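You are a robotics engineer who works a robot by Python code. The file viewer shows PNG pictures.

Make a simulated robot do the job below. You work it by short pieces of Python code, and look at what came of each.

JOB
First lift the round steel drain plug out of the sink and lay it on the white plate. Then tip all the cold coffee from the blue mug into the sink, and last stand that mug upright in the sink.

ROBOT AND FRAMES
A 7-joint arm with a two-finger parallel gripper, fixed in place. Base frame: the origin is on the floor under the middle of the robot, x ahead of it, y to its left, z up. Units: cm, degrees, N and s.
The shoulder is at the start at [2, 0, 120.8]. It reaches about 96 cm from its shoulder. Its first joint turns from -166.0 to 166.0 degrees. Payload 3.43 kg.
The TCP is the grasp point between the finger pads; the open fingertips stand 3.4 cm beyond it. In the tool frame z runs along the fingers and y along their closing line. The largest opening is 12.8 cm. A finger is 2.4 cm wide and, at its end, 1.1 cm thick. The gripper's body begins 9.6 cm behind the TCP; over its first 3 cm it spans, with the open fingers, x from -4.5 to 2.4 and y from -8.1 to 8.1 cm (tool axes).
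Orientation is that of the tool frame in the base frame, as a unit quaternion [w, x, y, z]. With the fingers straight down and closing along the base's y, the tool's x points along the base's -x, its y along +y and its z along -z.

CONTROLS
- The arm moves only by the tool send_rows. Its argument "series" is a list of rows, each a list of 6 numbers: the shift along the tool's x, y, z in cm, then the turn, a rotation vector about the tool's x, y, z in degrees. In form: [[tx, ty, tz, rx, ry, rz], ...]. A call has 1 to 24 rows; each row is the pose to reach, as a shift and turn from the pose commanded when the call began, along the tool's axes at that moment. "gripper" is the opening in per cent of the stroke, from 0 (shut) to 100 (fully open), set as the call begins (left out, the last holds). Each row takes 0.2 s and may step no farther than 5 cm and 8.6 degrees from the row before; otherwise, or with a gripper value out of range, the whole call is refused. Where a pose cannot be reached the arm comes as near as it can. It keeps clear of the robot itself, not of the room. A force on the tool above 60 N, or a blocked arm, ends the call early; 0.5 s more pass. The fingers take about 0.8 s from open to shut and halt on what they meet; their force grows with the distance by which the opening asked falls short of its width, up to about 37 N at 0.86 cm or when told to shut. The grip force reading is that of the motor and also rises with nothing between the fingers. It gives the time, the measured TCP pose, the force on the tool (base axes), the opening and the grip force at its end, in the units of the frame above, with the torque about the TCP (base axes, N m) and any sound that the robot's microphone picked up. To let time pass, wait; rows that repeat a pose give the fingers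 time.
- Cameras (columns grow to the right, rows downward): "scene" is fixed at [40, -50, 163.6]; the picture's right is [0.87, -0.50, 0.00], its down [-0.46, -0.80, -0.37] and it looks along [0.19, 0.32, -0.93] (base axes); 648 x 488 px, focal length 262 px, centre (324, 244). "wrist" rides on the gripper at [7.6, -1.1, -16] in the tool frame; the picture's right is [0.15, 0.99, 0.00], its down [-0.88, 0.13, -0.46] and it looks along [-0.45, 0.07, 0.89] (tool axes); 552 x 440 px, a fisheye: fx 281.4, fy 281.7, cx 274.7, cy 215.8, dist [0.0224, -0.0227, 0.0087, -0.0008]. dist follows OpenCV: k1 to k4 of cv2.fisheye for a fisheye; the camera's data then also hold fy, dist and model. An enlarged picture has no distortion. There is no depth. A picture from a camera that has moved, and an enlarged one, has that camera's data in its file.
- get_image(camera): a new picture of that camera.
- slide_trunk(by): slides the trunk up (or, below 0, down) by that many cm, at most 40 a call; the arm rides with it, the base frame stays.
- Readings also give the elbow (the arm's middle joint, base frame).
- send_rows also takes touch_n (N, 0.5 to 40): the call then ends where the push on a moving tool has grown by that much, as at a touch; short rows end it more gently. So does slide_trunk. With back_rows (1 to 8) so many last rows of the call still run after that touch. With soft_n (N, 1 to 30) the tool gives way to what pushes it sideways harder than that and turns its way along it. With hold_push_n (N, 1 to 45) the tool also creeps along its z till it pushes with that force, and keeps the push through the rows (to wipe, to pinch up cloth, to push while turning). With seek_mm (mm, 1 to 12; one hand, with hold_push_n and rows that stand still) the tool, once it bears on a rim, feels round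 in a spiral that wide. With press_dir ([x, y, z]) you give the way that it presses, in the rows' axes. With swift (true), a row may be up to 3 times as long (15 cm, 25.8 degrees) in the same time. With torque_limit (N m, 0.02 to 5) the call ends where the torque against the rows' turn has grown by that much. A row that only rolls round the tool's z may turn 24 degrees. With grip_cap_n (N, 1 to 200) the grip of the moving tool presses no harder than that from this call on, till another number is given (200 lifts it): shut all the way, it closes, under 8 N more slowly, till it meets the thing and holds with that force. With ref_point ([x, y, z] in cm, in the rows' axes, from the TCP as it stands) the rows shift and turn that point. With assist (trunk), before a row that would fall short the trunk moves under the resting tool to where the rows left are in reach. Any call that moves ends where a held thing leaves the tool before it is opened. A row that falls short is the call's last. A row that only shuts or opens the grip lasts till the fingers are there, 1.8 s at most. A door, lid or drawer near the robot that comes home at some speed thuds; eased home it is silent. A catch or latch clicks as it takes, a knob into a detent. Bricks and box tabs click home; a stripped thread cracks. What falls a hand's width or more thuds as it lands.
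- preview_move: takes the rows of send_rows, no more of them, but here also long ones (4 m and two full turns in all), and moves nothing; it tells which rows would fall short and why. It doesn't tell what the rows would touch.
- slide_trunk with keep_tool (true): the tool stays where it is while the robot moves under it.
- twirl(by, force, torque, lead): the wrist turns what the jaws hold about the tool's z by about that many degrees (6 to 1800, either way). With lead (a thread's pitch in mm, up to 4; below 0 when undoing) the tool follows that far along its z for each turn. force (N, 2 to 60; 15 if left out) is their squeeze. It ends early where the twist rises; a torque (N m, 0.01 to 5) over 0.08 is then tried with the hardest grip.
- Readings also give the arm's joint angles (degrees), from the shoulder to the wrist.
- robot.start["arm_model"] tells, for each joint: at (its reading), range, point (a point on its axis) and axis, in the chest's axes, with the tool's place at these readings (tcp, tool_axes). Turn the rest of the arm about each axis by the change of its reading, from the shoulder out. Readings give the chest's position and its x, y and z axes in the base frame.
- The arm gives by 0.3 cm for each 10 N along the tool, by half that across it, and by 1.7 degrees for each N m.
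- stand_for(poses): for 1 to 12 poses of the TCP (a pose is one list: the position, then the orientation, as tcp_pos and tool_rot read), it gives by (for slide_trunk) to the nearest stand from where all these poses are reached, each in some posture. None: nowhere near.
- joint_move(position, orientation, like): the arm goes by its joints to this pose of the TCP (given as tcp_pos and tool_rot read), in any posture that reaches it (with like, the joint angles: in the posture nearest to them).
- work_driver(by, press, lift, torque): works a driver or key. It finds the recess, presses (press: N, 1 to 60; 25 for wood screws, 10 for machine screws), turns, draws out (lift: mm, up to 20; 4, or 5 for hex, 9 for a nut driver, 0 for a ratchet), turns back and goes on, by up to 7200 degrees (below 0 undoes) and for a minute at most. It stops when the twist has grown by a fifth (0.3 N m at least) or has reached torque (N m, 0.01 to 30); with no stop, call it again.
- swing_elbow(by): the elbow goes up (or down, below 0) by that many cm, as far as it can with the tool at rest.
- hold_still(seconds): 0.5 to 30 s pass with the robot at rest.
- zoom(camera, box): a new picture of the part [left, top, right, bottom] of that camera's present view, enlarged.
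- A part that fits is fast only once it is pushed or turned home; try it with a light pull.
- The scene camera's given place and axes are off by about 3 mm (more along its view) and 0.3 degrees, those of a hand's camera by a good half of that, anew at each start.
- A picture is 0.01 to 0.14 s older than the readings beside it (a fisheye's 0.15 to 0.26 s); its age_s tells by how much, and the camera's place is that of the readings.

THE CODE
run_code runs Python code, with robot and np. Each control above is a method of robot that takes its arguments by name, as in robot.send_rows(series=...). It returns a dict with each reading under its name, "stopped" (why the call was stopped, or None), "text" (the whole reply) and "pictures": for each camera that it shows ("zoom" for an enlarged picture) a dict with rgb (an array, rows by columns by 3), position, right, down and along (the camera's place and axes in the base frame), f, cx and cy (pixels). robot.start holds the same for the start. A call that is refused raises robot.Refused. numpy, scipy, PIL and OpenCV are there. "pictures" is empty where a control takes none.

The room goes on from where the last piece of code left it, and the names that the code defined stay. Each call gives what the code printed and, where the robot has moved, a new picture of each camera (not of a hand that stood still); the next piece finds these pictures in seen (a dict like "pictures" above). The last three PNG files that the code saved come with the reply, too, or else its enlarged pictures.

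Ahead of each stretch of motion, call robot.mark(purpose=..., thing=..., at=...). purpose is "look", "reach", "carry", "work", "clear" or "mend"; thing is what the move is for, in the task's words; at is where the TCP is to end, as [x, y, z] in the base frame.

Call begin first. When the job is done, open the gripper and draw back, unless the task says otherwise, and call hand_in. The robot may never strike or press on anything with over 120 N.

Request:
begin()

```text
The code runs in /workdir/runs/start0.
time_s: 0.0
tcp_pos: [34.02, -19.52, 126.99]
tool_rot: [0.0, -0.001, 1.0, 0.0]
contact_force: [0.3, -0.8, -1.1]
wrist_torque: [0.02, 0.0, 0.01]
width: 12.8
finger_force: 0.1
joint angles: [11.3, -1.5, -19.9, 105.2, -0.5, 76.2, -31.1]
elbow: [4.34, -1.68, 156.78]
trunk travel left (down, up): [-27.2, 5.3]
chest position: [0.07, -0.05, 120.86]
chest axes: [[1.0, 0.0004, 0.0], [-0.0004, 1.0, 0.0], [0.0, 0.0, 1.0]]
at 0 s; pictures: scene, wrist
```

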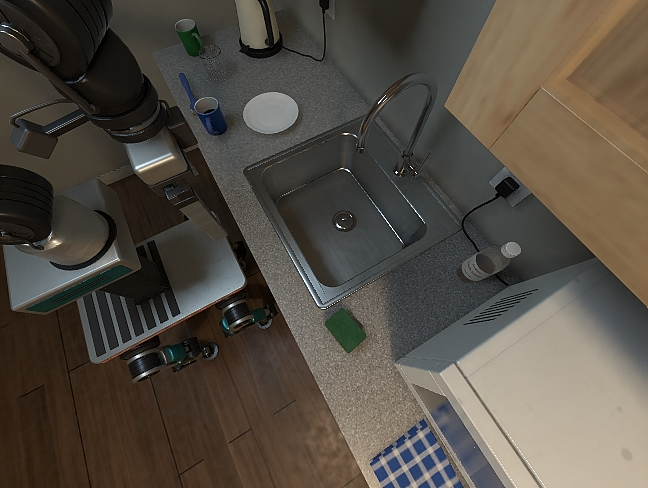

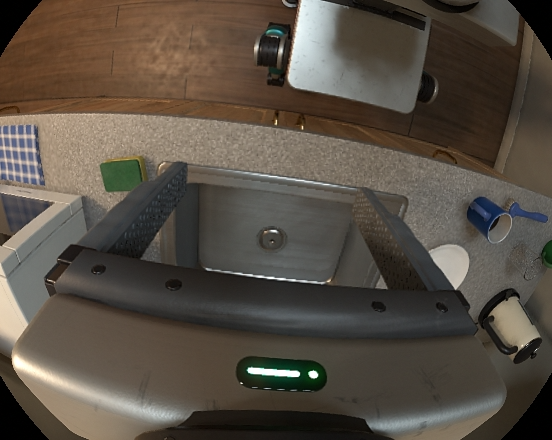

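```python
import json
print({k:v for k,v in robot.start.items() if k not in ('pictures','text')})
for c,p in robot.start['pictures'].items():
    print(c,{k:v for k,v in p.items() if k!='rgb'})
z1=robot.zoom(camera='scene',box=[304,190,384,250])
z2=robot.zoom(camera='scene',box=[165,65,265,140])
z3=robot.zoom(camera='scene',box=[220,50,500,330])
print(z1['text'])
print({k:v for k,v in z1['pictures']['zoom'].items() if k!='rgb'})
```

```text
{'stopped': None, 'time_s': 0.0, 'tcp_pos': [34.02, -19.52, 126.99], 'tool_rot': [0.0, -0.001, 1.0, 0.0], 'contact_force': [0.3, -0.8, -1.1], 'wrist_torque': [0.02, 0.0, 0.01], 'width': 12.8, 'finger_force': 0.1, 'joint angles': [11.3, -1.5, -19.9, 105.2, -0.5, 76.2, -31.1], 'elbow': [4.34, -1.68, 156.78], 'trunk travel left (down, up)': [-27.2, 5.3], 'chest position': [0.07, -0.05, 120.86], 'chest axes': [[1.0, 0.0004, 0.0], [-0.0004, 1.0, 0.0], [0.0, 0.0, 1.0]], 'arm_model': {'at': [11.27, -1.51, -19.91, 105.23, -0.51, 76.2, -31.1], 'range': [[-164.0, 164.0], [-84.0, 118.0], [-147.0, 147.0], [2.0, 147.0], [-164.0, 164.0], [-115.0, 115.0], [-172.0, 172.0]], 'point': [[2.0, 0.0, -15.0], [2.0, 0.0, 0.0], [1.72, 0.06, 10.8], [4.15, -1.68, 36.08], [14.19, -7.76, 36.9], [33.99, -19.68, 31.22], [33.99, -19.68, 24.22]], 'axis': [[0.0, 0.0, -1.0], [0.1955, 0.9807, 0.0], [-0.0258, 0.0051, 0.9997], [0.5177, 0.8555, 0.009], [0.8319, -0.5009, -0.2386], [0.5159, 0.8567, 0.0002], [0.0001, 0.0002, -1.0]], 'slides': [False, False, False, False, False, False, False], 'tcp': [33.99, -19.68, 6.12], 'tool_axes': [[-1.0, -0.0008, -0.0001], [-0.0008, 1.0, 0.0002], [0.0001, 0.0002, -1.0]]}}
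scene {'position': array([ 40. , -50. , 163.6]), 'right': array([ 0.8659, -0.5003,  0.    ]), 'down': array([-0.4646, -0.8041, -0.3708]), 'along': array([ 0.1855,  0.321 , -0.9287]), 'f': 262.4, 'cx': 324.0, 'cy': 244.0, 'age_s': 0.109}
wrist {'position': array([ 26.41, -20.82, 142.78]), 'right': array([-1.476e-01,  9.891e-01,  1.000e-04]), 'down': array([0.8803, 0.1313, 0.4558]), 'along': array([ 0.4508,  0.0675, -0.8901]), 'f': 281.4, 'cx': 274.7, 'cy': 215.8, 'fy': 281.7, 'dist': array([ 0.0224, -0.0227,  0.0087, -0.0008]), 'model': 'fisheye', 'age_s': 0.247}
8.10 times; it has an f, cx and cy of its own
{'position': array([ 40. , -50. , 163.6]), 'right': array([ 0.8659, -0.5003,  0.    ]), 'down': array([-0.4646, -0.8041, -0.3708]), 'along': array([ 0.1855,  0.321 , -0.9287]), 'f': 2125.5, 'cx': 162.0, 'cy': 438.4, 'age_s': 0.109}
at 0 s; pictures: 002_zoom.png, 003_zoom.png, 004_zoom.png
```

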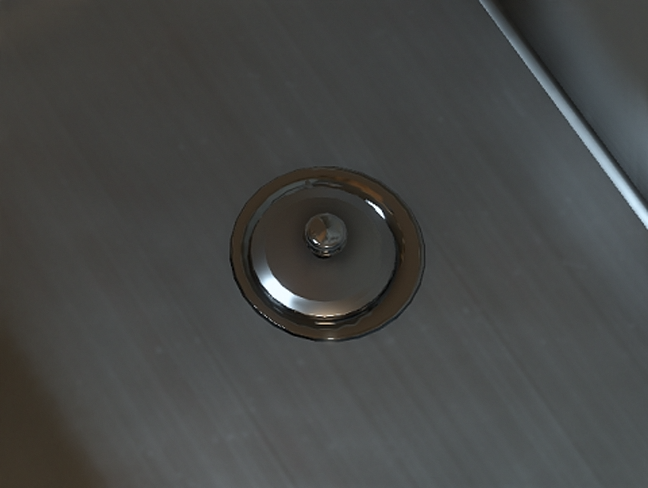

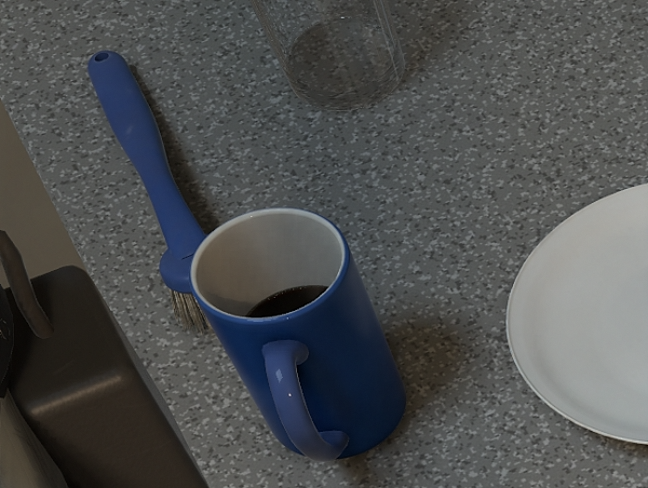

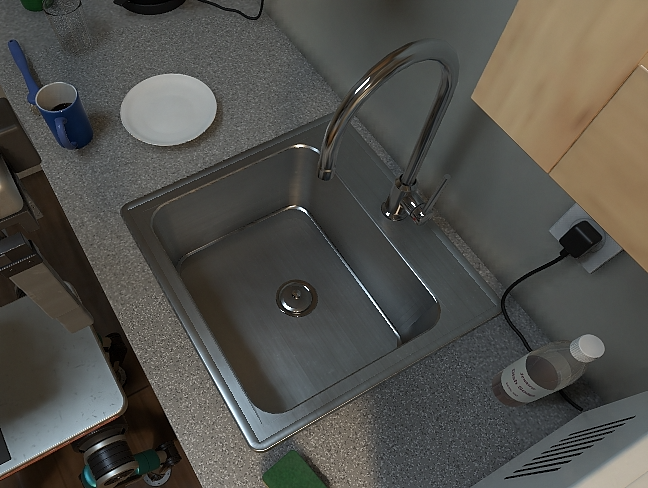

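```python
w1=robot.zoom(camera='wrist',box=[242,213,302,263])
w2=robot.zoom(camera='wrist',box=[455,180,552,260])
w3=robot.zoom(camera='wrist',box=[150,130,420,330])
for w in (w1,w2,w3):
    print(w['text'],{k:v for k,v in w['pictures']['zoom'].items() if k!='rgb'},w['pictures']['zoom']['rgb'].shape)
```

```text
7.32 times; it has an f, cx and cy of its own {'position': array([ 26.41, -20.82, 142.78]), 'right': array([-1.476e-01,  9.891e-01,  1.000e-04]), 'down': array([0.8803, 0.1313, 0.4558]), 'along': array([ 0.4508,  0.0675, -0.8901]), 'f': 2059.2, 'cx': 296.1, 'cy': 111.6, 'age_s': 0.247} (552, 552, 3)
2.56 times; it has an f, cx and cy of its own {'position': array([ 26.41, -20.82, 142.78]), 'right': array([-1.476e-01,  9.891e-01,  1.000e-04]), 'down': array([0.8803, 0.1313, 0.4558]), 'along': array([ 0.4508,  0.0675, -0.8901]), 'f': 720.5, 'cx': -533.0, 'cy': 259.1, 'age_s': 0.247} (552, 552, 3)
1.78 times; it has an f, cx and cy of its own {'position': array([ 26.41, -20.82, 142.78]), 'right': array([-1.476e-01,  9.891e-01,  1.000e-04]), 'down': array([0.8803, 0.1313, 0.4558]), 'along': array([ 0.4508,  0.0675, -0.8901]), 'f': 500.5, 'cx': 250.9, 'cy': 243.9, 'age_s': 0.247} (552, 552, 3)
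at 0 s; pictures: 005_zoom.png, 006_zoom.png, 007_zoom.png
```

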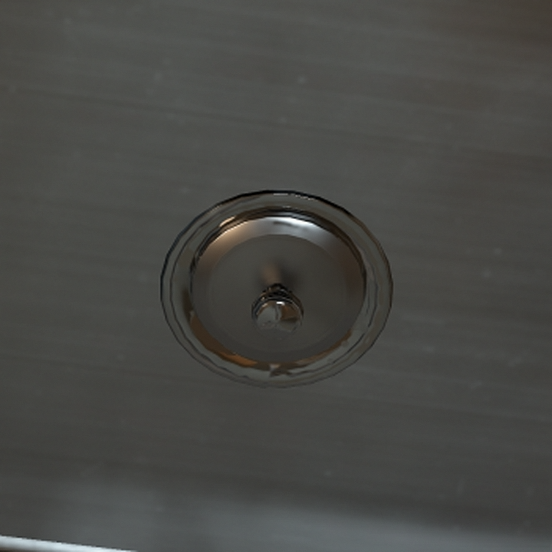

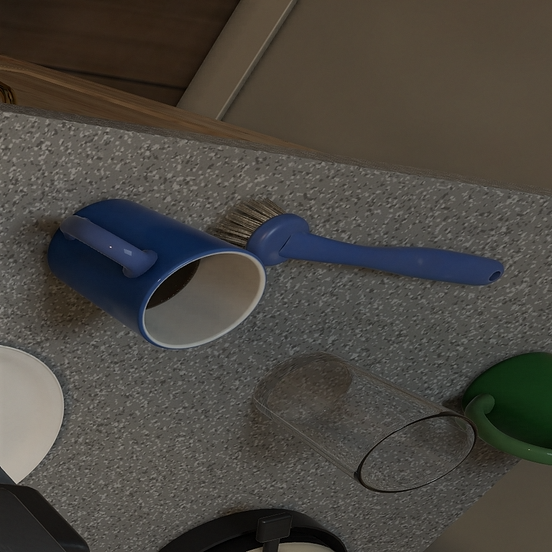

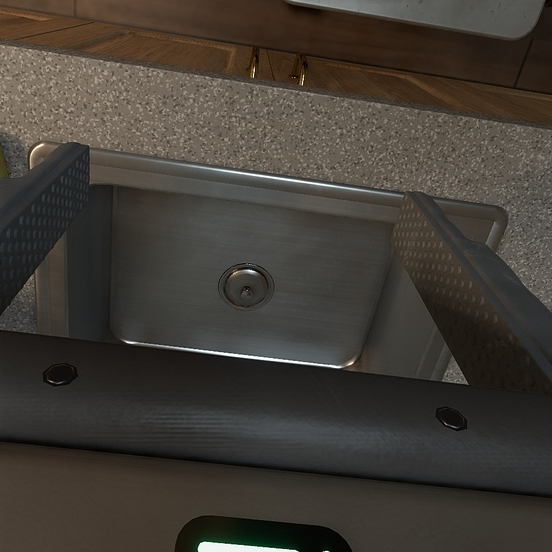

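```python
import cv2
from PIL import Image
from scipy.spatial.transform import Rotation as Ro
np.set_printoptions(precision=2,suppress=True)
def P(r): return r['pictures']['zoom']
def ray(c,u,v):
    if c.get('model')=='fisheye':
        K=np.array([[c['f'],0,c['cx']],[0,c['fy'],c['cy']],[0,0,1]])
        x,y=cv2.fisheye.undistortPoints(np.array([[[u,v]]],float),K,np.array(c['dist']))[0,0]
    else:
        x,y=(u-c['cx'])/c['f'],(v-c['cy'])/c['f']
    d=x*c['right']+y*c['down']+c['along']
    return np.array(c['position'],float),d/np.linalg.norm(d)
def proj(c,p):
    p=np.atleast_2d(p)-c['position']
    q=np.stack([p@c['right'],p@c['down'],p@c['along']],1)
    if c.get('model')=='fisheye':
        r=np.hypot(q[:,0],q[:,1]);th=np.arctan2(r,q[:,2]);k=c['dist']
        td=th*(1+k[0]*th**2+k[1]*th**4+k[2]*th**6+k[3]*th**8)
        return np.stack([c['cx']+c['f']*td*q[:,0]/r,c['cy']+c['fy']*td*q[:,1]/r],1)
    return np.stack([c['cx']+c['f']*q[:,0]/q[:,2],c['cy']+c['f']*q[:,1]/q[:,2]],1)
def tri(*rs):
    A=np.zeros((3,3));b=np.zeros(3)
    for o,d in rs:
        M=np.eye(3)-np.outer(d,d);A+=M;b+=M@o
    p=np.linalg.solve(A,b)
    return p,[round(float(np.linalg.norm(np.cross(p-o,d))),2) for o,d in rs]
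def onz(c,u,v,z):
    o,d=ray(c,u,v);return o+d*(z-o[2])/d[2]
print('knob',tri(ray(P(z1),326,231),ray(P(w1),277,314)))
print('ring',tri(ray(P(z1),327.5,254),ray(P(w1),276.5,289)))
print('plug top',tri(ray(P(z1),325,245),ray(P(w1),277,293)))
print('mug rim',tri(ray(P(z2),269,264),ray(P(w2),204,299)))
print('brush hole',tri(ray(P(z2),101,57),ray(P(w2),495,276)))
print('sink corner',tri(ray(P(z3),122,209),ray(P(w3),505,210)))
print('sink corner',tri(ray(P(z3),256,451),ray(P(w3),33,144)))
z4=robot.zoom(camera='scene',box=[330,60,460,190])
z5=robot.zoom(camera='scene',box=[225,75,325,150])
z6=robot.zoom(camera='scene',box=[130,0,360,172])
```

```text
knob (array([ 68.77, -15.08,  76.71]), [0.27, 0.27])
ring (array([ 69.05, -15.12,  74.35]), [0.18, 0.18])
plug top (array([ 68.84, -15.07,  75.15]), [0.3, 0.3])
mug rim (array([ 43.64,  32.98, 100.4 ]), [0.34, 0.34])
brush hole (array([41.48, 65.24, 92.15]), [0.38, 0.38])
sink corner (array([44.38, 10.91, 91.37]), [0.44, 0.44])
sink corner (array([ 44.17, -41.02,  91.74]), [0.12, 0.12])
at 0 s; pictures: 008_zoom.png, 009_zoom.png, 010_zoom.png
```

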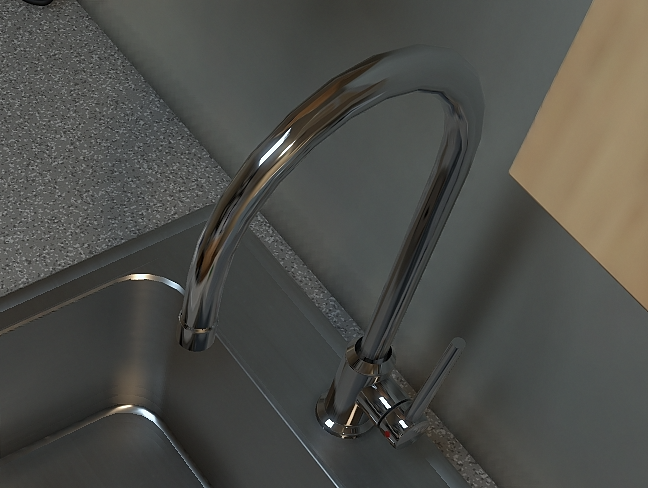

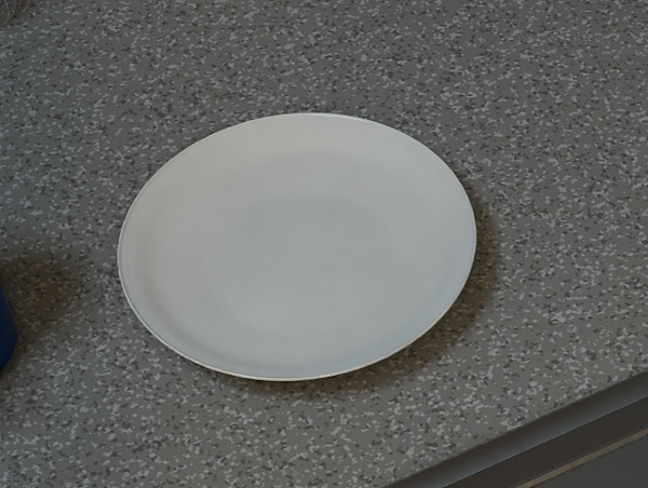

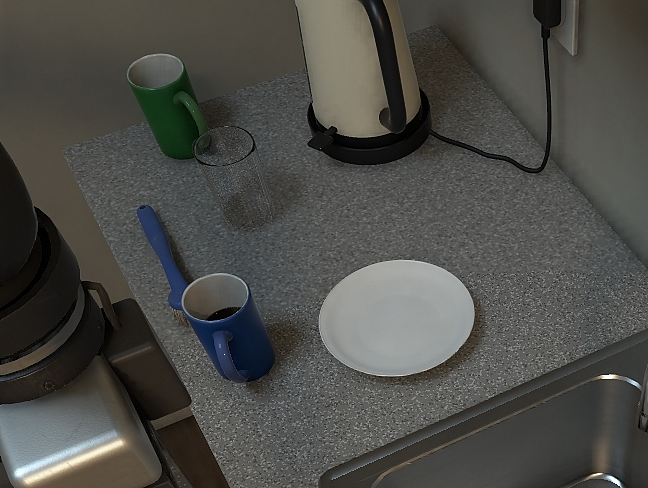

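```python
S=robot.start['pictures']['scene'];W0=robot.start['pictures']['wrist']
print('tap base',onz(P(z4),343,415,91.3))
def ony(c,u,v,y):
    o,d=ray(c,u,v);return o+d*(y-o[1])/d[1]
b=onz(P(z4),343,415,91.3)
for uv in [(372,355),(420,230),(462,130),(455,85),(420,66),(350,90),(280,150),(225,220),(203,290),(196,340)]:
    print(uv,ony(P(z4),*uv,b[1]))
print('basin top')
for uv in [(152,222),(165,203),(298,145),(318,150),(438,305),(432,328),(283,412),(255,403)]:
    print(uv,onz(P(z3),*uv,91.2))
print('basin floor')
for uv in [(180,265),(190,253),(290,207),(305,210),(400,338)]:
    print(uv,onz(P(z3),*uv,74.5))
for uv in [(113,195),(112,330),(130,343),(345,367),(362,355),(393,235)]:
    print(uv,onz(P(w3),*uv,74.5))
print('plate')
pts=np.array([onz(P(z5),u,v,92.3) for u,v in [(118,255),(150,178),(230,125),(310,112),(400,132),(460,185),(477,240),(450,305),(380,360),(280,380),(190,360),(135,312)]])
def fitc(pts):
    A=np.c_[2*pts[:,:2],np.ones(len(pts))];s=np.linalg.lstsq(A,(pts[:,:2]**2).sum(1),rcond=None)[0]
    r=np.sqrt(s[2]+s[0]**2+s[1]**2);return s[:2],r,np.linalg.norm(pts[:,:2]-s[:2],axis=1)-r
print(fitc(pts))
print('mug rim')
rimS=[(191,275),(205,238),(240,214),(280,208),(320,216),(345,242),(345,275),(318,306),(275,321),(235,319),(203,300)]
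rimW=[(141,320),(152,290),(180,264),(220,251),(252,256),(266,277),(258,303),(228,331),(185,348),(155,344)]
for z in (99,100,101,102):
    print(z,fitc(np.array([onz(P(z2),u,v,z) for u,v in rimS]))[:2],fitc(np.array([onz(P(w2),u,v,z) for u,v in rimW]))[:2])
print('cab corner ray',[onz(S,445,106,z) for z in (130,135,140,145)])
print('counter edge',onz(S,153,54,91),onz(S,368,487,91),onz(S,250,245,91),onz(P(w3),0,43,91),onz(P(w3),552,127,91))
print('wall',onz(S,286,10,91),onz(S,365,100,91))
```

```text
tap base [ 89.65 -14.85  91.3 ]
(372, 355) [ 90.09 -14.85  98.81]
(420, 230) [ 89.44 -14.85 111.85]
(462, 130) [ 89.39 -14.85 119.6 ]
(455, 85) [ 87.01 -14.85 123.46]
(420, 66) [ 83.41 -14.85 125.91]
(350, 90) [ 78.5  -14.85 126.34]
(280, 150) [ 74.43 -14.85 124.35]
(225, 220) [ 71.44 -14.85 121.01]
(203, 290) [ 70.76 -14.85 115.98]
(196, 340) [ 70.94 -14.85 111.45]
basin top
(152, 222) [48.37  5.93 91.2 ]
(165, 203) [52.41  8.68 91.2 ]
(298, 145) [82.31  8.17 91.2 ]
(318, 150) [85.14  5.01 91.2 ]
(438, 305) [ 84.45 -35.08  91.2 ]
(432, 328) [ 80.82 -38.04  91.2 ]
(283, 412) [ 51.1  -37.75  91.2 ]
(255, 403) [ 47.94 -34.23  91.2 ]
basin floor
(180, 265) [50.85  5.18 74.5 ]
(190, 253) [54.19  6.86 74.5 ]
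(290, 207) [80.42  6.35 74.5 ]
(305, 210) [83.04  3.84 74.5 ]
(400, 338) [ 83.01 -33.74  74.5 ]
(113, 195) [ 56.03 -36.73  74.5 ]
(112, 330) [ 80.51 -36.33  74.5 ]
(130, 343) [ 82.81 -33.23  74.5 ]
(345, 367) [82.54  4.26 74.5 ]
(362, 355) [79.5   6.55 74.5 ]
(393, 235) [56.3   5.48 74.5 ]
plate
(array([63.41, 29.43]), np.float64(10.126397931118557), array([-0.08, -0.04,  0.1 ,  0.07, -0.02, -0.11,  0.04, -0.07,  0.06,
        0.05,  0.05, -0.05]))
mug rim
99 (array([43.83, 35.39]), np.float64(4.054882007191749)) (array([44.21, 34.13]), np.float64(3.9998496016584304))
100 (array([43.77, 34.07]), np.float64(3.9921129358727367)) (array([43.81, 32.88]), np.float64(3.9084871164676214))
101 (array([43.71, 32.75]), np.float64(3.929343864554489)) (array([43.4 , 31.62]), np.float64(3.8171246312769957))
102 (array([43.65, 31.42]), np.float64(3.866574793235941)) (array([42.99, 30.37]), np.float64(3.7257621460851635))
cab corner ray [array([ 77.97, -26.5 , 130.  ]), array([ 72.32, -30.  , 135.  ]), array([ 66.67, -33.49, 140.  ]), array([ 61.02, -36.99, 145.  ])]
counter edge [35.34 85.18 91.  ] [ 34.32 -78.97  91.  ] [ 35.28 -14.17  91.  ] [ 34.68 -44.03  91.  ] [34.54 12.01 91.  ]
wall [97.59 84.82 91.  ] [97.64 18.48 91.  ]
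at 0 s; pictures: none, as the robot has not moved
```

```python
z7=robot.zoom(camera='scene',box=[0,0,330,260])
c=P(z7)
def Rq(q): return Ro.from_quat([q[1],q[2],q[3],q[0]])
def qR(R):
    q=R.as_quat();return [q[3],q[0],q[1],q[2]]
p0=np.array(robot.start['tcp_pos']);R0=Rq(robot.start['tool_rot'])
im=np.clip(c['rgb'].astype(float)*1.8,0,255).astype(np.uint8).copy()
im=cv2.resize(im,None,fx=2,fy=2)
for zt,col in [(-9.6,(255,0,0)),(-14,(0,255,0)),(-18,(0,255,255)),(-25,(255,255,0))]:
    for xt in range(-10,11,2):
        u,v=proj(c,p0+R0.apply([xt,0,zt]))[0]*2
        cv2.circle(im,(int(u),int(v)),3,col,-1);cv2.putText(im,str(xt),(int(u),int(v)-5),0,0.45,col,1)
for t in [(0,6.4,3.4),(0,-6.4,3.4),(-4.5,8.1,-9.6),(-4.5,-8.1,-9.6),(2.4,8.1,-9.6),(2.4,-8.1,-9.6)]:
    u,v=proj(c,p0+R0.apply(t))[0]*2;cv2.circle(im,(int(u),int(v)),4,(255,0,255),-1)
Image.fromarray(im).save('hand.png')
```

```text
at 0 s; pictures: hand.png
```

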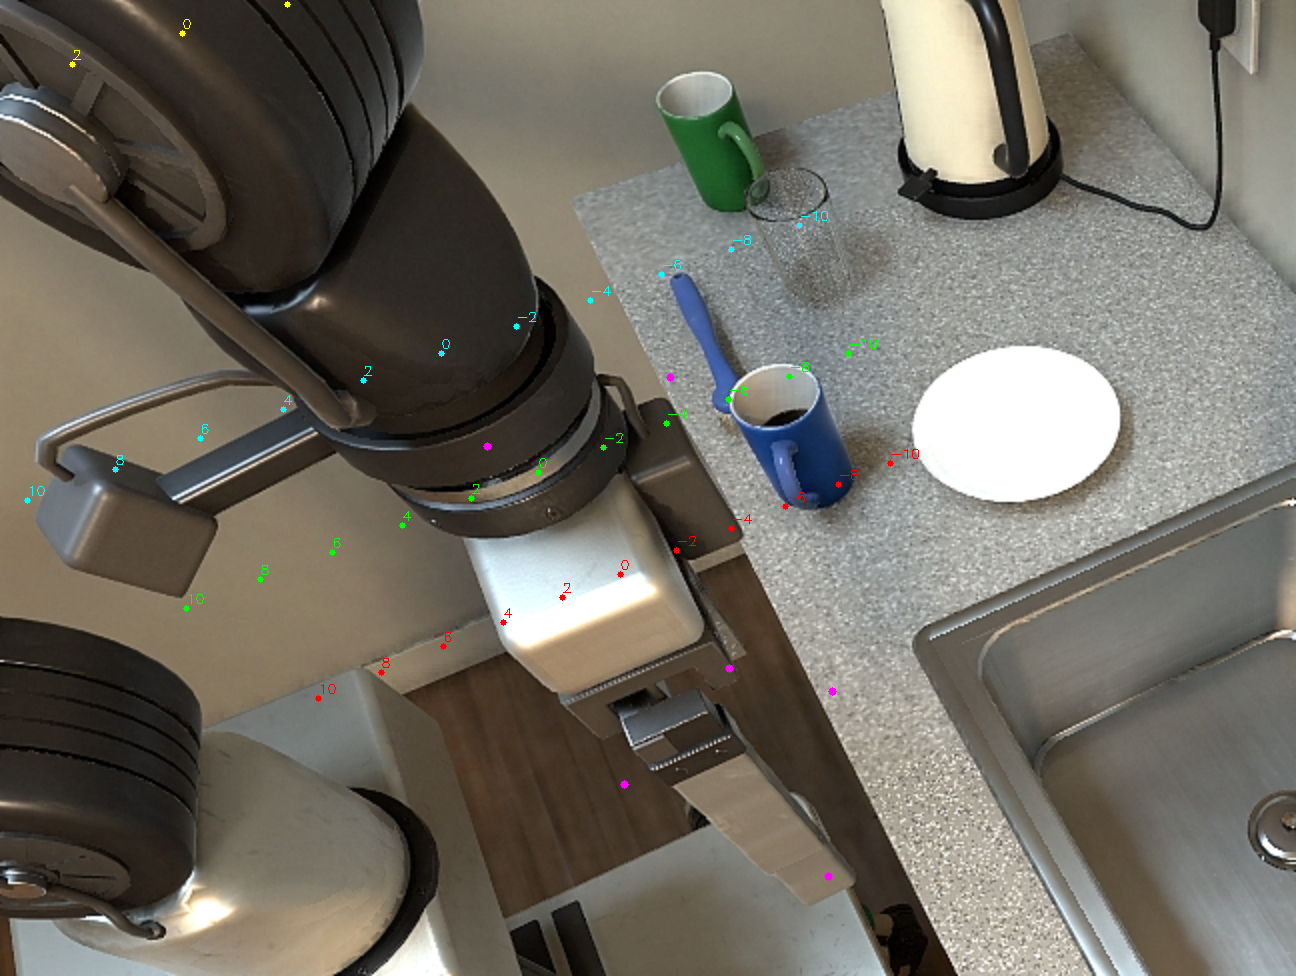

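```python
from scipy.spatial.transform import Slerp, RotationSpline
from scipy.interpolate import CubicSpline, PchipInterpolator
st={'p':p0.copy(),'R':R0,'last':robot.start}
def upd(r,show=True):
    st['p']=np.array(r['tcp_pos']);st['R']=Rq(r['tool_rot']);st['last']=r
    if show: print({k:r[k] for k in ('stopped','time_s','tcp_pos','tool_rot','contact_force','wrist_torque','width','finger_force','joint angles','elbow','chest position')},[l for l in r['text'].split('\n') if 'sound' in l.lower()])
    return r
RD=Ro.from_matrix(np.array([[-1,0,0],[0,1,0],[0,0,-1]]).T)
def Rz(a): return Ro.from_euler('z',a,degrees=True)
def Ry(a): return Ro.from_euler('y',a,degrees=True)
def Rx(a): return Ro.from_euler('x',a,degrees=True)
def torows(poses,p=None,R=None):
    p=st['p'] if p is None else p;R=st['R'] if R is None else R
    return [[round(float(x),3) for x in np.r_[R.inv().apply(q-p),(R.inv()*Q).as_rotvec(degrees=True)]] for q,Q in poses]
def retime(ps,Rs,vs,vr,ramp=3):
    d=np.maximum(np.linalg.norm(np.diff(ps,axis=0),axis=1)/vs,np.degrees((Rs[:-1].inv()*Rs[1:]).magnitude())/vr)+1e-9
    s=np.r_[0,np.cumsum(d)];n=1
    while True:
        k=np.arange(n);w=np.minimum(1,np.minimum((k+1)/ramp,(n-k)/ramp))
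        if w.sum()>=s[-1]: break
        n+=1
    t=np.minimum(np.cumsum(w)/w.sum()*s[-1],s[-1]);sl=Slerp(s,Rs)
    return [(np.array([np.interp(x,s,ps[:,i]) for i in range(3)]),sl(x)) for x in t]
def path(wps,vs=4.0,vr=7.5,ramp=3,start=None):
    wps=[start or (st['p'],st['R'])]+[(np.array(p,float),R) for p,R in wps]
    ps=np.array([w[0] for w in wps]);Rs=Ro.concatenate([w[1] for w in wps])
    d=np.maximum(np.linalg.norm(np.diff(ps,axis=0),axis=1)/vs,np.degrees((Rs[:-1].inv()*Rs[1:]).magnitude())/vr)+1e-6
    s=np.r_[0,np.cumsum(d)];t=np.linspace(0,s[-1],400)
    return retime(PchipInterpolator(s,ps)(t),Slerp(s,Rs)(t),vs,vr,ramp)
def go(poses,show=True,**kw):
    assert len(poses)<=24,len(poses)
    return upd(robot.send_rows(series=torows(poses),**kw),show)
def prev(poses):
    r=robot.preview_move(series=torows(poses));print(r['text']);return r
AM=robot.start['arm_model']
def fk(q,chest=np.array([0.07,-0.05,120.86])):
    R=np.eye(3);t=np.zeros(3);pts=[]
    for i in range(7):
        a=np.array(AM['axis'][i]);a/=np.linalg.norm(a);pt=np.array(AM['point'][i])
        pts.append(R@pt+t+chest)
        Ri=Ro.from_rotvec(a*np.radians(q[i]-AM['at'][i])).as_matrix()
        t=R@(pt-Ri@pt)+t;R=R@Ri
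    return R@np.array(AM['tcp'])+t+chest,Ro.from_matrix(R@np.array(AM['tool_axes']).T),np.array(pts)
RG=np.array(AM['range'])
def ik(p,R,q,chest=np.array([0.07,-0.05,120.86])):
    q=np.array(q,float)
    def e(q):
        a,B,_=fk(q,chest);return np.r_[p-a,(R*B.inv()).as_rotvec()*30]
    for it in range(30):
        e0=e(q)
        if np.linalg.norm(e0)<0.02:break
        J=np.array([(e0-e(q+np.eye(7)[i]*0.1))/0.1 for i in range(7)]).T
        q=np.clip(q+J.T@np.linalg.solve(J@J.T+1e-3*np.eye(6),e0),RG[:,0],RG[:,1])
    return q,np.linalg.norm(e(q))
def sim(poses,q=None,every=3):
    q=st['last']['joint angles'] if q is None else q;ch=np.array(st['last']['chest position'])
    for i,(p,R) in enumerate(poses):
        q,er=ik(p,R,q,ch)
        if i%every==0 or i==len(poses)-1:
            pts=fk(q,ch)[2];print(i,p.round(1),q.round(0),round(er,2),'elb',pts[3].round(0),'wr',pts[5].round(0))
    return q
Rp=Ry(-20)*RD;print(Rp.as_matrix())
knob=np.array([68.85,-15.1,76.7])
pre=knob-Rp.apply([0,0,2.6])+np.array([-1.5,0,6.5])
A=path([((55,-16,108),Ry(-15)*RD),(pre,Rp)])
print(len(A));qa=sim(A);prev(A)
# look ahead
Rpl=Rz(0)*Rp
B=path([((63,-8,100),Rp),((62,15,107),Rp),((62.5,29.4,98),Rpl)],start=(pre,Rp));qb=sim(B,qa)
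def Rm(az,el): return Rz(az)*Ry(-(90-el))*Rz(180)*RD
C=path([((58,26,113),Rz(-20)*Ry(-10)*RD),((42,22,112),Rm(80,45)),((43.7,33,97),Rm(80,45))],start=B[-1]);qc=sim(C,qb)
D=path([((46,28,106),Rm(82,45)),((58,-15,102),Rm(90,45)),((58,-17,98),Rm(90,100)),((58,-17,96),Rm(90,160))],start=C[-1]);qd=sim(D,qc)
E=path([((58,-14,96),Rm(90,100)),((60,-8,92),Rm(90,45)),((60,-6,81),Rm(90,45))],start=D[-1]);qe=sim(E,qd)
```

```text
[[-0.94  0.    0.34]
 [ 0.    1.    0.  ]
 [-0.34  0.   -0.94]]
16
0 [ 35.1 -19.3 126.3] [ 11.  -1. -19. 105.   0.  75. -30.] 0.02 elb [  5.  -2. 157.] wr [ 35. -19. 151.]
3 [ 43.3 -17.8 120.3] [  9.   9. -17. 105.   6.  61. -29.] 0.0 elb [ 11.  -3. 156.] wr [ 41. -18. 145.]
6 [ 51.5 -16.4 112.3] [  9.  21. -14. 103.  13.  46. -30.] 0.0 elb [ 18.  -3. 153.] wr [ 46. -16. 137.]
9 [ 58.3 -15.7 103.1] [ 10.  35. -10.  98.  20.  33. -33.] 0.0 elb [ 25.  -5. 148.] wr [ 51. -16. 127.]
12 [ 63.7 -15.2  92.8] [ 12.  51.  -6.  88.  23.  24. -34.] 0.0 elb [ 32.  -7. 141.] wr [ 56. -15. 117.]
15 [ 66.5 -15.1  85.6] [ 13.  62.  -4.  80.  24.  20. -35.] 0.0 elb [ 35.  -8. 135.] wr [ 58. -15. 109.]
every row is in reach
0 [ 66.1 -14.8  86.9] [ 12.  60.  -4.  82.  24.  20. -35.] 0.02 elb [ 34.  -7. 136.] wr [ 58. -15. 110.]
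3 [ 63.8 -11.1  96.3] [  6.  46.  -8.  93.  23.  24. -31.] 0.0 elb [ 30.  -4. 143.] wr [ 55. -11. 120.]
6 [ 62.5  -2.1 103.2] [ -9.  36. -15.  98.  20.  28. -18.] 0.0 elb [ 26.   3. 148.] wr [ 54.  -2. 127.]
9 [ 62.1   9.1 106.4] [-26.  35. -21.  96.  16.  32.  -2.] 0.0 elb [ 24.   9. 149.] wr [ 53.   9. 130.]
12 [ 62.1  20.5 105.5] [-38.  40. -24.  88.  14.  36.  12.] 0.0 elb [ 23.  15. 146.] wr [ 53.  21. 129.]
15 [62.4 28.5 98.9] [-44.  52. -24.  80.  15.  34.  20.] 0.0 elb [ 25.  20. 141.] wr [ 54.  29. 123.]
16 [62.5 29.4 98. ] [-44.  53. -24.  78.  15.  34.  21.] 0.0 elb [ 25.  20. 140.] wr [ 54.  29. 122.]
0 [62.2 29.1 99.2] [-44.  52. -24.  78.  15.  36.  22.] 0.0 elb [ 25.  20. 140.] wr [ 54.  29. 123.]
3 [ 59.9  27.2 109.3] [-46.  44. -30.  76.  14.  53.  30.] 0.0 elb [ 22.  18. 145.] wr [ 54.  28. 134.]
6 [ 55.9  25.2 113. ] [-45.  38. -31.  79.  21.  63.  42.] 0.0 elb [ 21.  16. 147.] wr [ 53.  24. 138.]
9 [ 51.1  23.9 112.9] [-43.  30. -31.  92.  31.  61.  48.] 0.0 elb [ 19.  13. 150.] wr [ 51.  18. 137.]
12 [ 46.3  22.8 112.7] [-40.  23. -30. 106.  44.  57.  52.] 0.0 elb [ 16.   9. 153.] wr [ 46.  12. 135.]
15 [ 42.9  22.2 112.4] [-36.  17. -29. 120.  59.  54.  53.] 0.0 elb [ 14.   7. 154.] wr [ 42.   7. 132.]
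18 [ 42.2  23.7 109.5] [-33.  20. -26. 127.  78.  52.  48.] 0.0 elb [ 16.   7. 154.] wr [ 39.   6. 127.]
21 [ 43.2  30.7 100.1] [-35.  36. -19. 123.  98.  48.  35.] 0.0 elb [ 22.  13. 148.] wr [ 40.  13. 118.]
23 [43.7 33.  97. ] [-36.  41. -17. 119. 103.  47.  32.] 0.0 elb [ 24.  15. 146.] wr [ 41.  16. 115.]
0 [43.9 32.6 98.2] [-36.  40. -17. 120. 100.  47.  34.] 0.0 elb [ 23.  14. 146.] wr [ 41.  15. 116.]
3 [ 46.3  27.3 106. ] [-32.  31. -23. 117.  82.  53.  47.] 0.0 elb [ 21.  10. 150.] wr [ 44.  10. 124.]
6 [ 49.9  16.1 105.5] [-21.  36. -28. 111.  73.  66.  42.] 0.0 elb [ 25.   7. 148.] wr [ 48.  -2. 123.]
9 [ 53.    4.9 104.7] [ -8.  44. -31. 100.  67.  77.  38.] 0.0 elb [ 29.   2. 145.] wr [ 52. -13. 122.]
12 [ 56.   -6.4 103.6] [  4.  54. -32.  82.  64.  88.  36.] 0.0 elb [ 33.  -4. 140.] wr [ 55. -24. 121.]
15 [ 58.  -15.3 101.7] [ 12.  63. -34.  64.  60.  93.  37.] 0.0 elb [ 34.  -9. 134.] wr [ 58. -31. 121.]
18 [ 58.  -16.4  99.9] [ -1.  58. -43.  74.  53.  76.  39.] 0.0 elb [ 34.  -2. 137.] wr [ 58. -24. 124.]
21 [ 58.  -17.   98.3] [-16.  59. -52.  83.  46.  60.  46.] 0.0 elb [ 34.   6. 137.] wr [ 58. -15. 123.]
24 [ 58.  -17.   97.3] [-31.  67. -62.  88.  39.  49.  59.] 0.0 elb [ 33.  15. 133.] wr [ 58.  -6. 120.]
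27 [ 58.  -17.   96.5] [-42.  83. -71.  87.  33.  47.  75.] 0.0 elb [ 31.  22. 124.] wr [ 58.   2. 113.]
30 [ 58. -17.  96.] [-47. 100. -78.  82.  27.  52.  89.] 0.0 elb [ 29.  24. 114.] wr [ 58.   6. 106.]
31 [ 58. -17.  96.] [-48. 102. -79.  81.  26.  53.  90.] 0.0 elb [ 28.  24. 113.] wr [ 58.   7. 105.]
0 [ 58. -17.  96.] [-47. 100. -78.  82.  27.  52.  89.] 0.0 elb [ 29.  24. 114.] wr [ 58.   6. 106.]
3 [ 58.  -16.3  96. ] [-43.  84. -71.  87.  33.  47.  76.] 0.0 elb [ 31.  22. 123.] wr [ 58.   3. 113.]
6 [ 58.  -15.1  96. ] [-33.  69. -62.  88.  39.  48.  61.] 0.0 elb [ 32.  16. 132.] wr [ 58.  -4. 118.]
9 [ 58.  -13.7  96. ] [-20.  60. -51.  85.  46.  56.  49.] 0.0 elb [ 33.   8. 137.] wr [ 58. -11. 121.]
12 [ 58.9 -11.4  95.1] [ -6.  60. -40.  78.  54.  68.  41.] 0.0 elb [ 35.   1. 136.] wr [ 59. -18. 119.]
15 [59.9 -8.8 93. ] [  7.  68. -30.  67.  62.  81.  37.] 0.0 elb [ 36.  -6. 132.] wr [ 60. -24. 113.]
18 [60.  -6.5 84.8] [ 11.  80. -24.  59.  67.  81.  35.] 0.0 elb [ 37.  -8. 124.] wr [ 60. -24. 103.]
20 [60. -6. 81.] [ 11.  85. -23.  55.  68.  80.  35.] 0.0 elb [ 37.  -8. 121.] wr [ 60. -24.  99.]
at 0 s; pictures: scene, wrist
```

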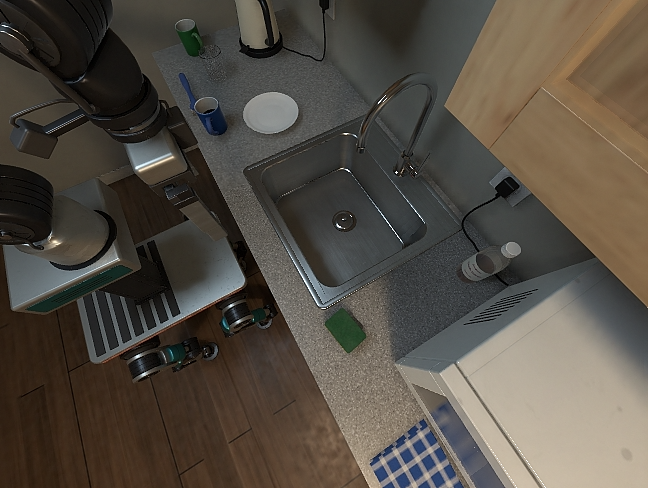

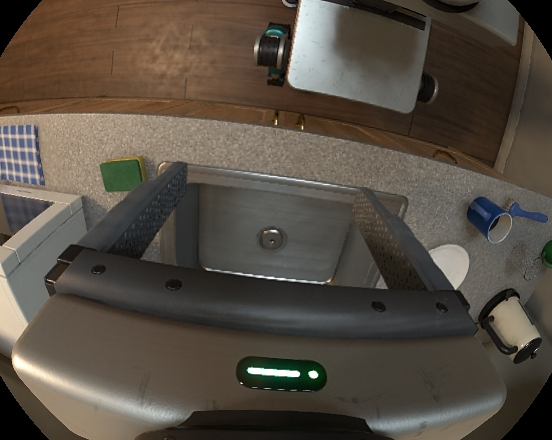

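```python
robot.mark(purpose='reach',thing='round steel drain plug',at=[float(x) for x in knob-Rp.apply([0,0,2.6])])
r=go(A,gripper=38)
wa=robot.get_image(camera='wrist')['pictures']['wrist']
u,v=proj(wa,knob)[0];print(u,v)
w4=robot.zoom(camera='wrist',box=[int(u-70),int(v-70),int(u+70),int(v+70)])
print(proj(P(w4),knob))
```

```text
{'stopped': None, 'time_s': 3.8, 'tcp_pos': [66.47, -15.4, 85.68], 'tool_rot': [0.174, -0.002, 0.985, 0.002], 'contact_force': [0.2, 0.4, -0.4], 'wrist_torque': [0.0, -0.04, 0.0], 'width': 4.82, 'finger_force': 0.1, 'joint angles': [13.7, 62.2, -2.6, 79.7, 21.9, 20.0, -34.1], 'elbow': [34.29, -7.91, 134.41], 'chest position': [0.07, -0.06, 120.86]} []
277.34449867766614 158.56213024611606
[[275.86 296.58]]
at 4 s; pictures: scene, wrist, 016_zoom.png
```

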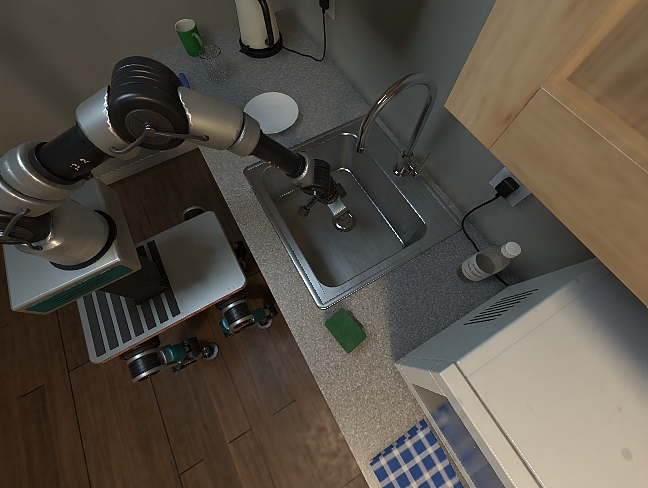

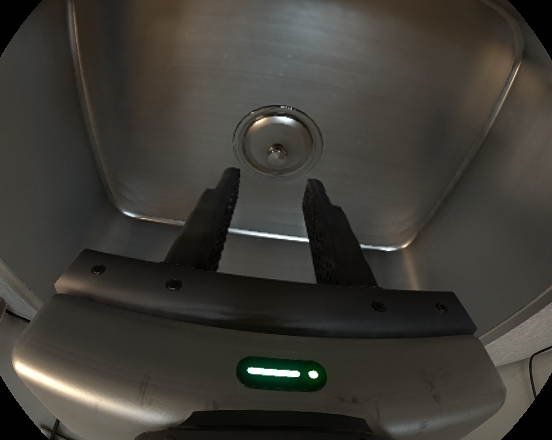

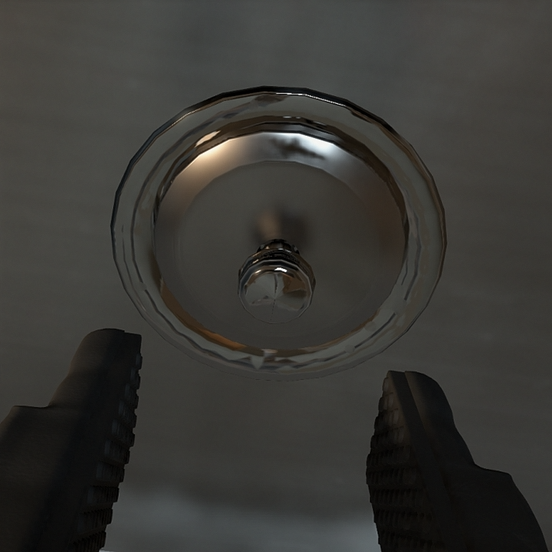

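```python
from scipy.optimize import least_squares
def fitcirc(views,x0):
    def f(x):
        o=[]
        for c,uvs in views:
            for u,v in uvs:
                p=onz(c,u,v,x[2]);o.append(np.linalg.norm(p[:2]-x[:2])-x[3])
        return o
    s=least_squares(f,x0);return s.x,np.std(s.fun)
ring4=[(112,235),(125,168),(170,116),(220,94),(290,87),(345,101),(400,138),(436,188),(446,245),(425,305),(370,358),(280,382),(190,360),(130,298)]
ring1=[(160,285),(178,235),(225,200),(278,190),(330,202),(375,238),(393,290),(375,342),(330,376),(275,388),(220,374),(178,338)]
ringS=[(230,255),(245,205),(285,175),(330,166),(375,178),(412,210),(425,255),(410,300),(370,332),(325,341),(280,331),(243,298)]
for z in (73.5,74,74.5,75):
    print(z,[fitc(np.array([onz(c,u,v,z) for u,v in uv]))[:2] for c,uv in [(P(w4),ring4),(P(w1),ring1),(P(z1),ringS)]])
print(fitcirc([(P(w4),ring4),(P(w1),ring1),(P(z1),ringS)],[69,-15,74.4,4.5]))
print('knob',tri(ray(P(z1),326,231),ray(P(w1),277,314),ray(P(w4),276,290)))
def onx(c,u,v,x):
    o,d=ray(c,u,v);return o+d*(x-o[0])/d[0]
cx=fitcirc([(P(w4),ring4),(P(w1),ring1),(P(z1),ringS)],[69,-15,74.4,4.5])[0]
cx=fitc(np.array([onz(P(w4),u,v,cx[2]) for u,v in ring4]))[0];print(cx)
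for nm,uv in [('top',(276,297)),('wide',(276,283)),('stem',(277,257)),('disc',(278,253))]: print(nm,onx(P(w4),*uv,cx[0]))
print('knob dia',np.linalg.norm(onz(P(w4),237,283,76.5)-onz(P(w4),316,283,76.5)))
top=[(177,255),(190,205),(225,173),(280,159),(335,173),(372,210),(382,258),(365,305)]
disc=[(155,240),(168,185),(210,143),(280,125),(345,140),(390,180),(406,235),(395,290)]
for z in (74.5,75,75.5):
    print(z,fitc(np.array([onz(P(w4),u,v,z) for u,v in top]))[:2],fitc(np.array([onz(P(w4),u,v,z) for u,v in disc]))[:2])
w5=robot.zoom(camera='wrist',box=[242,110,312,180])
```

```text
73.5 [(array([ 69.62, -15.11]), np.float64(4.6600183177192225)), (array([ 69.51, -15.15]), np.float64(4.585754297065815)), (array([ 69.5 , -14.55]), np.float64(4.620409828736464))]
74 [(array([ 69.3 , -15.13]), np.float64(4.564760379908303)), (array([ 69.2 , -15.19]), np.float64(4.552658495267828)), (array([ 69.34, -14.75]), np.float64(4.594769374637299))]
74.5 [(array([ 68.98, -15.16]), np.float64(4.469502442096742)), (array([ 68.88, -15.23]), np.float64(4.519562693470466)), (array([ 69.17, -14.95]), np.float64(4.569128920537412))]
75 [(array([ 68.65, -15.19]), np.float64(4.374244504286536)), (array([ 68.57, -15.27]), np.float64(4.486466891673491)), (array([ 69.01, -15.14]), np.float64(4.543488466438563))]
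(array([ 69.04, -15.1 ,  74.45,   4.53]), np.float64(0.13238183445378682))
knob (array([ 68.76, -15.09,  76.64]), [0.3, 0.23, 0.07])
[ 69.01 -15.16]
top [ 69.01 -15.08  76.49]
wide [ 69.01 -15.11  75.88]
stem [ 69.01 -15.13  74.69]
disc [ 69.01 -15.11  74.5 ]
knob dia 1.9855191234530014
74.5 (array([ 69.1 , -15.04]), np.float64(2.7766424065441306)) (array([ 68.78, -15.07]), np.float64(3.361926227576487))
75 (array([ 68.77, -15.07]), np.float64(2.7174641796363987)) (array([ 68.46, -15.1 ]), np.float64(3.290273920934452))
75.5 (array([ 68.44, -15.1 ]), np.float64(2.658285952726023)) (array([ 68.14, -15.12]), np.float64(3.2186216142951563))
at 4 s; pictures: 018_zoom.png
```

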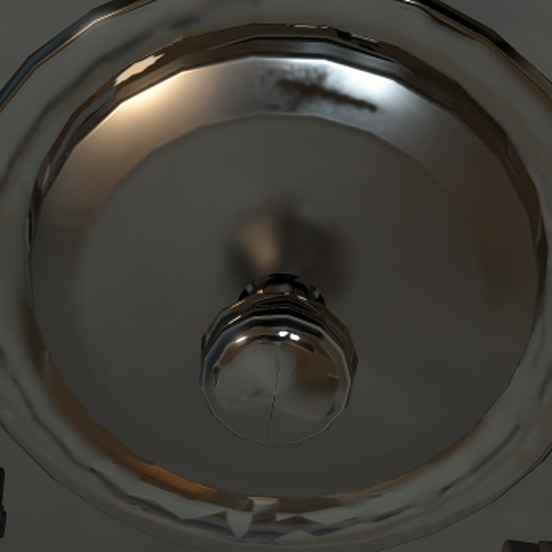

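```python
c=P(w4)
print(c['position'],st['p']+st['R'].apply([7.6,-1.1,-16]),fk(st['last']['joint angles'])[0])
def ontool(c,u,v,zt):
    o,d=ray(c,u,v);o=st['R'].inv().apply(o-st['p']);d=st['R'].inv().apply(d)
    return o+d*(zt-o[2])/d[2]
print(ontool(c,141,335,3.4),ontool(c,388,372,3.4))
print(st['R'].inv().apply(np.array([68.78,-15.12,76.4])-st['p']))
```

```text
[ 53.81 -16.44  97.96] [ 53.85 -16.6   98.1 ] [ 66.56 -15.38  85.59]
[ 1.29 -2.53  3.4 ] [1.25 2.43 3.4 ]
[1.01 0.24 9.51]
at 4 s; pictures: none, as the robot has not moved
```

```python
knob=np.array([68.8,-15.15,76.4])
g=knob-Rp.apply([0,0,2.6]);print(g)
robot.mark(purpose='reach',thing='round steel drain plug',at=[float(x) for x in g])
r=go(path([(g+[-0.2,0,1.8],Rp),(g,Rp)],vs=1.5,ramp=3),touch_n=3)
w6=robot.zoom(camera='wrist',box=[205,110,345,250])
```

```text
[ 67.91 -15.15  78.84]
{'stopped': None, 'time_s': 7.1, 'tcp_pos': [67.94, -15.03, 78.65], 'tool_rot': [0.173, 0.003, 0.985, 0.0], 'contact_force': [0.5, 0.7, 0.3], 'wrist_torque': [-0.02, 0.06, 0.0], 'width': 4.82, 'finger_force': 0.2, 'joint angles': [13.4, 72.6, -2.3, 70.5, 21.9, 18.6, -33.0], 'elbow': [36.26, -8.54, 128.29], 'chest position': [0.08, -0.05, 120.86]} []
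at 7 s; pictures: scene, wrist, 020_zoom.png
```

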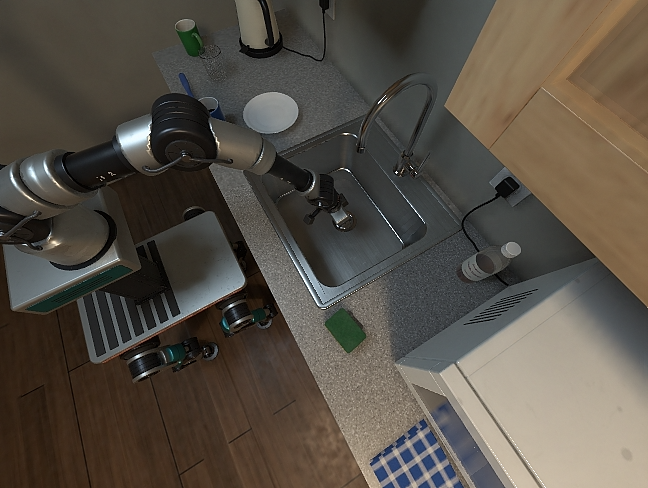

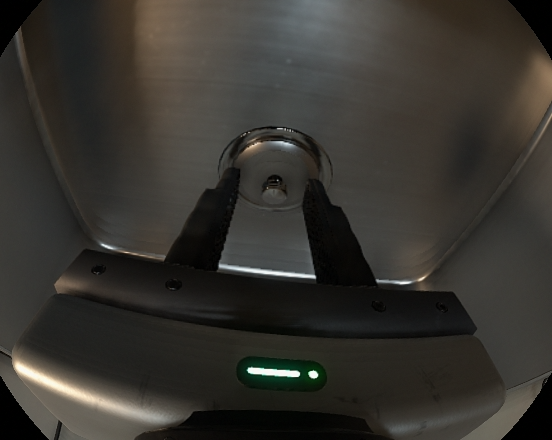

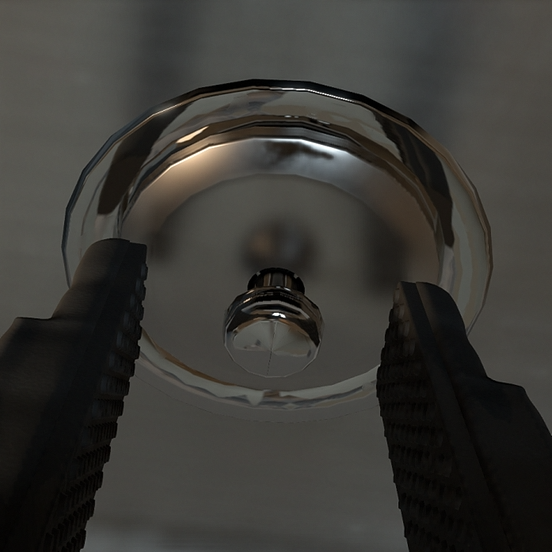

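```python
k=tri(ray(P(w5),277,388),ray(P(w6),271,346),ray(P(z1),325,229));print(k,st['R'].inv().apply(k[0]-st['p']))
for nm,uv in [('top',(271,346)),('wide',(274,330)),('stem',(276,290))]:
    p=onx(P(w6),*uv,68.85);print(nm,p,st['R'].inv().apply(p-st['p']))
ring6=[(63,240),(80,178),(130,118),(190,90),(275,80),(345,91),(410,122),(465,175),(493,258),(480,315)]
for z in (73.5,74,74.5,75):
    print(z,[fitc(np.array([onz(c,u,v,z) for u,v in uv]))[:2] for c,uv in [(P(w4),ring4),(P(w6),ring6)]])
```

```text
(array([ 68.82, -15.03,  76.71]), [0.08, 0.22, 0.29]) [-0.16 -0.    2.12]
top [ 68.85 -15.17  76.43] [-0.1  -0.13  2.4 ]
wide [ 68.85 -15.13  75.97] [ 0.06 -0.1   2.83]
stem [ 68.85 -15.15  74.76] [ 0.47 -0.12  3.97]
73.5 [(array([ 69.62, -15.11]), np.float64(4.6600183177192225)), (array([ 69.52, -15.13]), np.float64(4.604711903485707))]
74 [(array([ 69.3 , -15.13]), np.float64(4.564760379908303)), (array([ 69.11, -15.16]), np.float64(4.473598238807944))]
74.5 [(array([ 68.98, -15.16]), np.float64(4.469502442096742)), (array([ 68.7 , -15.19]), np.float64(4.342484574129892))]
75 [(array([ 68.65, -15.19]), np.float64(4.374244504286536)), (array([ 68.3 , -15.22]), np.float64(4.211370909452009))]
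at 7 s; pictures: none, as the robot has not moved
```

```python
print(fitcirc([(P(w4),ring4),(P(w6),ring6)],[69,-15,74.4,4.5]))
print(fitcirc([(P(w4),ring4),(P(w6),ring6),(P(w1),ring1)],[69,-15,74.4,4.5]))
k=tri(ray(P(w5),277,388),ray(P(w6),271,346));print(k,st['R'].inv().apply(k[0]-st['p']))
def ang(c,a,b): return np.arccos(ray(c,*a)[1]@ray(c,*b)[1])
a4=ang(P(w5),(199,368),(358,368));a6=ang(P(w6),(223,328),(325,328));a1=ang(P(w1),(251,311),(304,311))
print(P(w5)['position'],P(w6)['position'])
for z in (74.5,75,75.5,76,76.5):
    p=onz(P(w6),274,330,z);print(p,onz(P(w5),278,368,z),onz(P(w1),277.5,311,z),[round(float(a*np.linalg.norm(p-P(c)['position'])),3) for a,c in ((a1,w1),(a4,w5),(a6,w6))],st['R'].inv().apply(p-st['p']))
z8=robot.zoom(camera='scene',box=[314,195,374,240])
```

```text
(array([ 70.01, -15.08,  72.9 ,   4.77]), np.float64(0.03922544279920346))
(array([ 69.35, -15.15,  73.83,   4.58]), np.float64(0.05431557783990805))
(array([ 69.46, -15.09,  75.77]), [0.03, 0.03]) [-0.45 -0.05  3.23]
[ 53.81 -16.44  97.96] [ 55.26 -16.19  91.06]
[ 70.17 -15.03  74.5 ] [ 70.04 -15.01  74.5 ] [ 69.78 -15.07  74.5 ] [2.083, 2.16, 2.183] [-0.68  0.01  4.66]
[ 69.72 -15.06  75.  ] [ 69.69 -15.04  75.  ] [ 69.47 -15.11  75.  ] [2.066, 2.109, 2.117] [-0.43 -0.03  4.04]
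[ 69.27 -15.1   75.5 ] [ 69.34 -15.07  75.5 ] [ 69.15 -15.15  75.5 ] [2.049, 2.059, 2.051] [-0.18 -0.06  3.41]
[ 68.82 -15.13  76.  ] [ 69.  -15.1  76. ] [ 68.83 -15.19  76.  ] [2.032, 2.009, 1.985] [ 0.08 -0.1   2.79]
[ 68.37 -15.17  76.5 ] [ 68.65 -15.13  76.5 ] [ 68.51 -15.24  76.5 ] [2.015, 1.958, 1.919] [ 0.33 -0.14  2.17]
at 7 s; pictures: 022_zoom.png
```

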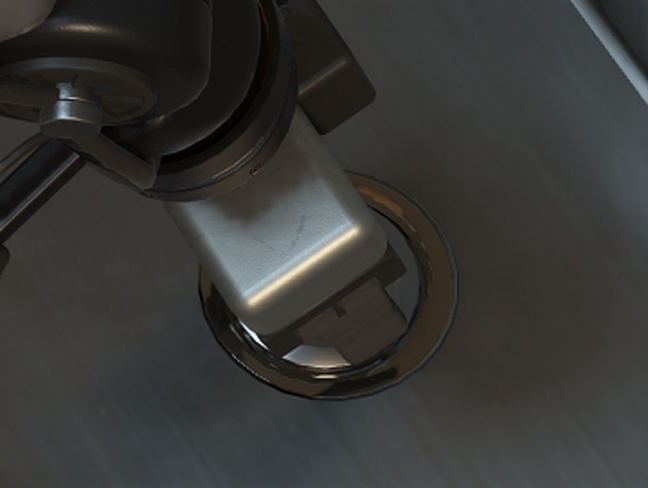

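```python
g=st['p']+np.array([0.35,-0.05,-0.75])
robot.mark(purpose='reach',thing='round steel drain plug',at=[float(x) for x in g])
r=go([(st['p']+(g-st['p'])*k/3,st['R']) for k in (1,2,3)],touch_n=2.5)
if r['stopped'] is None:
    r=upd(robot.send_rows(series=[[0]*6],gripper=0,grip_cap_n=25))
w7=robot.zoom(camera='wrist',box=[205,110,345,250])
```

```text
{'stopped': "stopped in row 3: the force on the tool changed by as much as was asked; the commanded pose now lies on the row's line, as far along as the tool got", 'time_s': 8.3, 'tcp_pos': [67.96, -15.18, 78.24], 'tool_rot': [0.173, 0.004, 0.985, -0.001], 'contact_force': [0.0, 0.1, 0.8], 'wrist_torque': [-0.03, 0.0, 0.01], 'width': 4.82, 'finger_force': 0.0, 'joint angles': [13.4, 73.3, -2.3, 69.9, 21.8, 18.6, -32.9], 'elbow': [36.61, -8.24, 127.68], 'chest position': [0.07, -0.05, 120.85]} []
at 8 s; pictures: scene, wrist, 024_zoom.png
```

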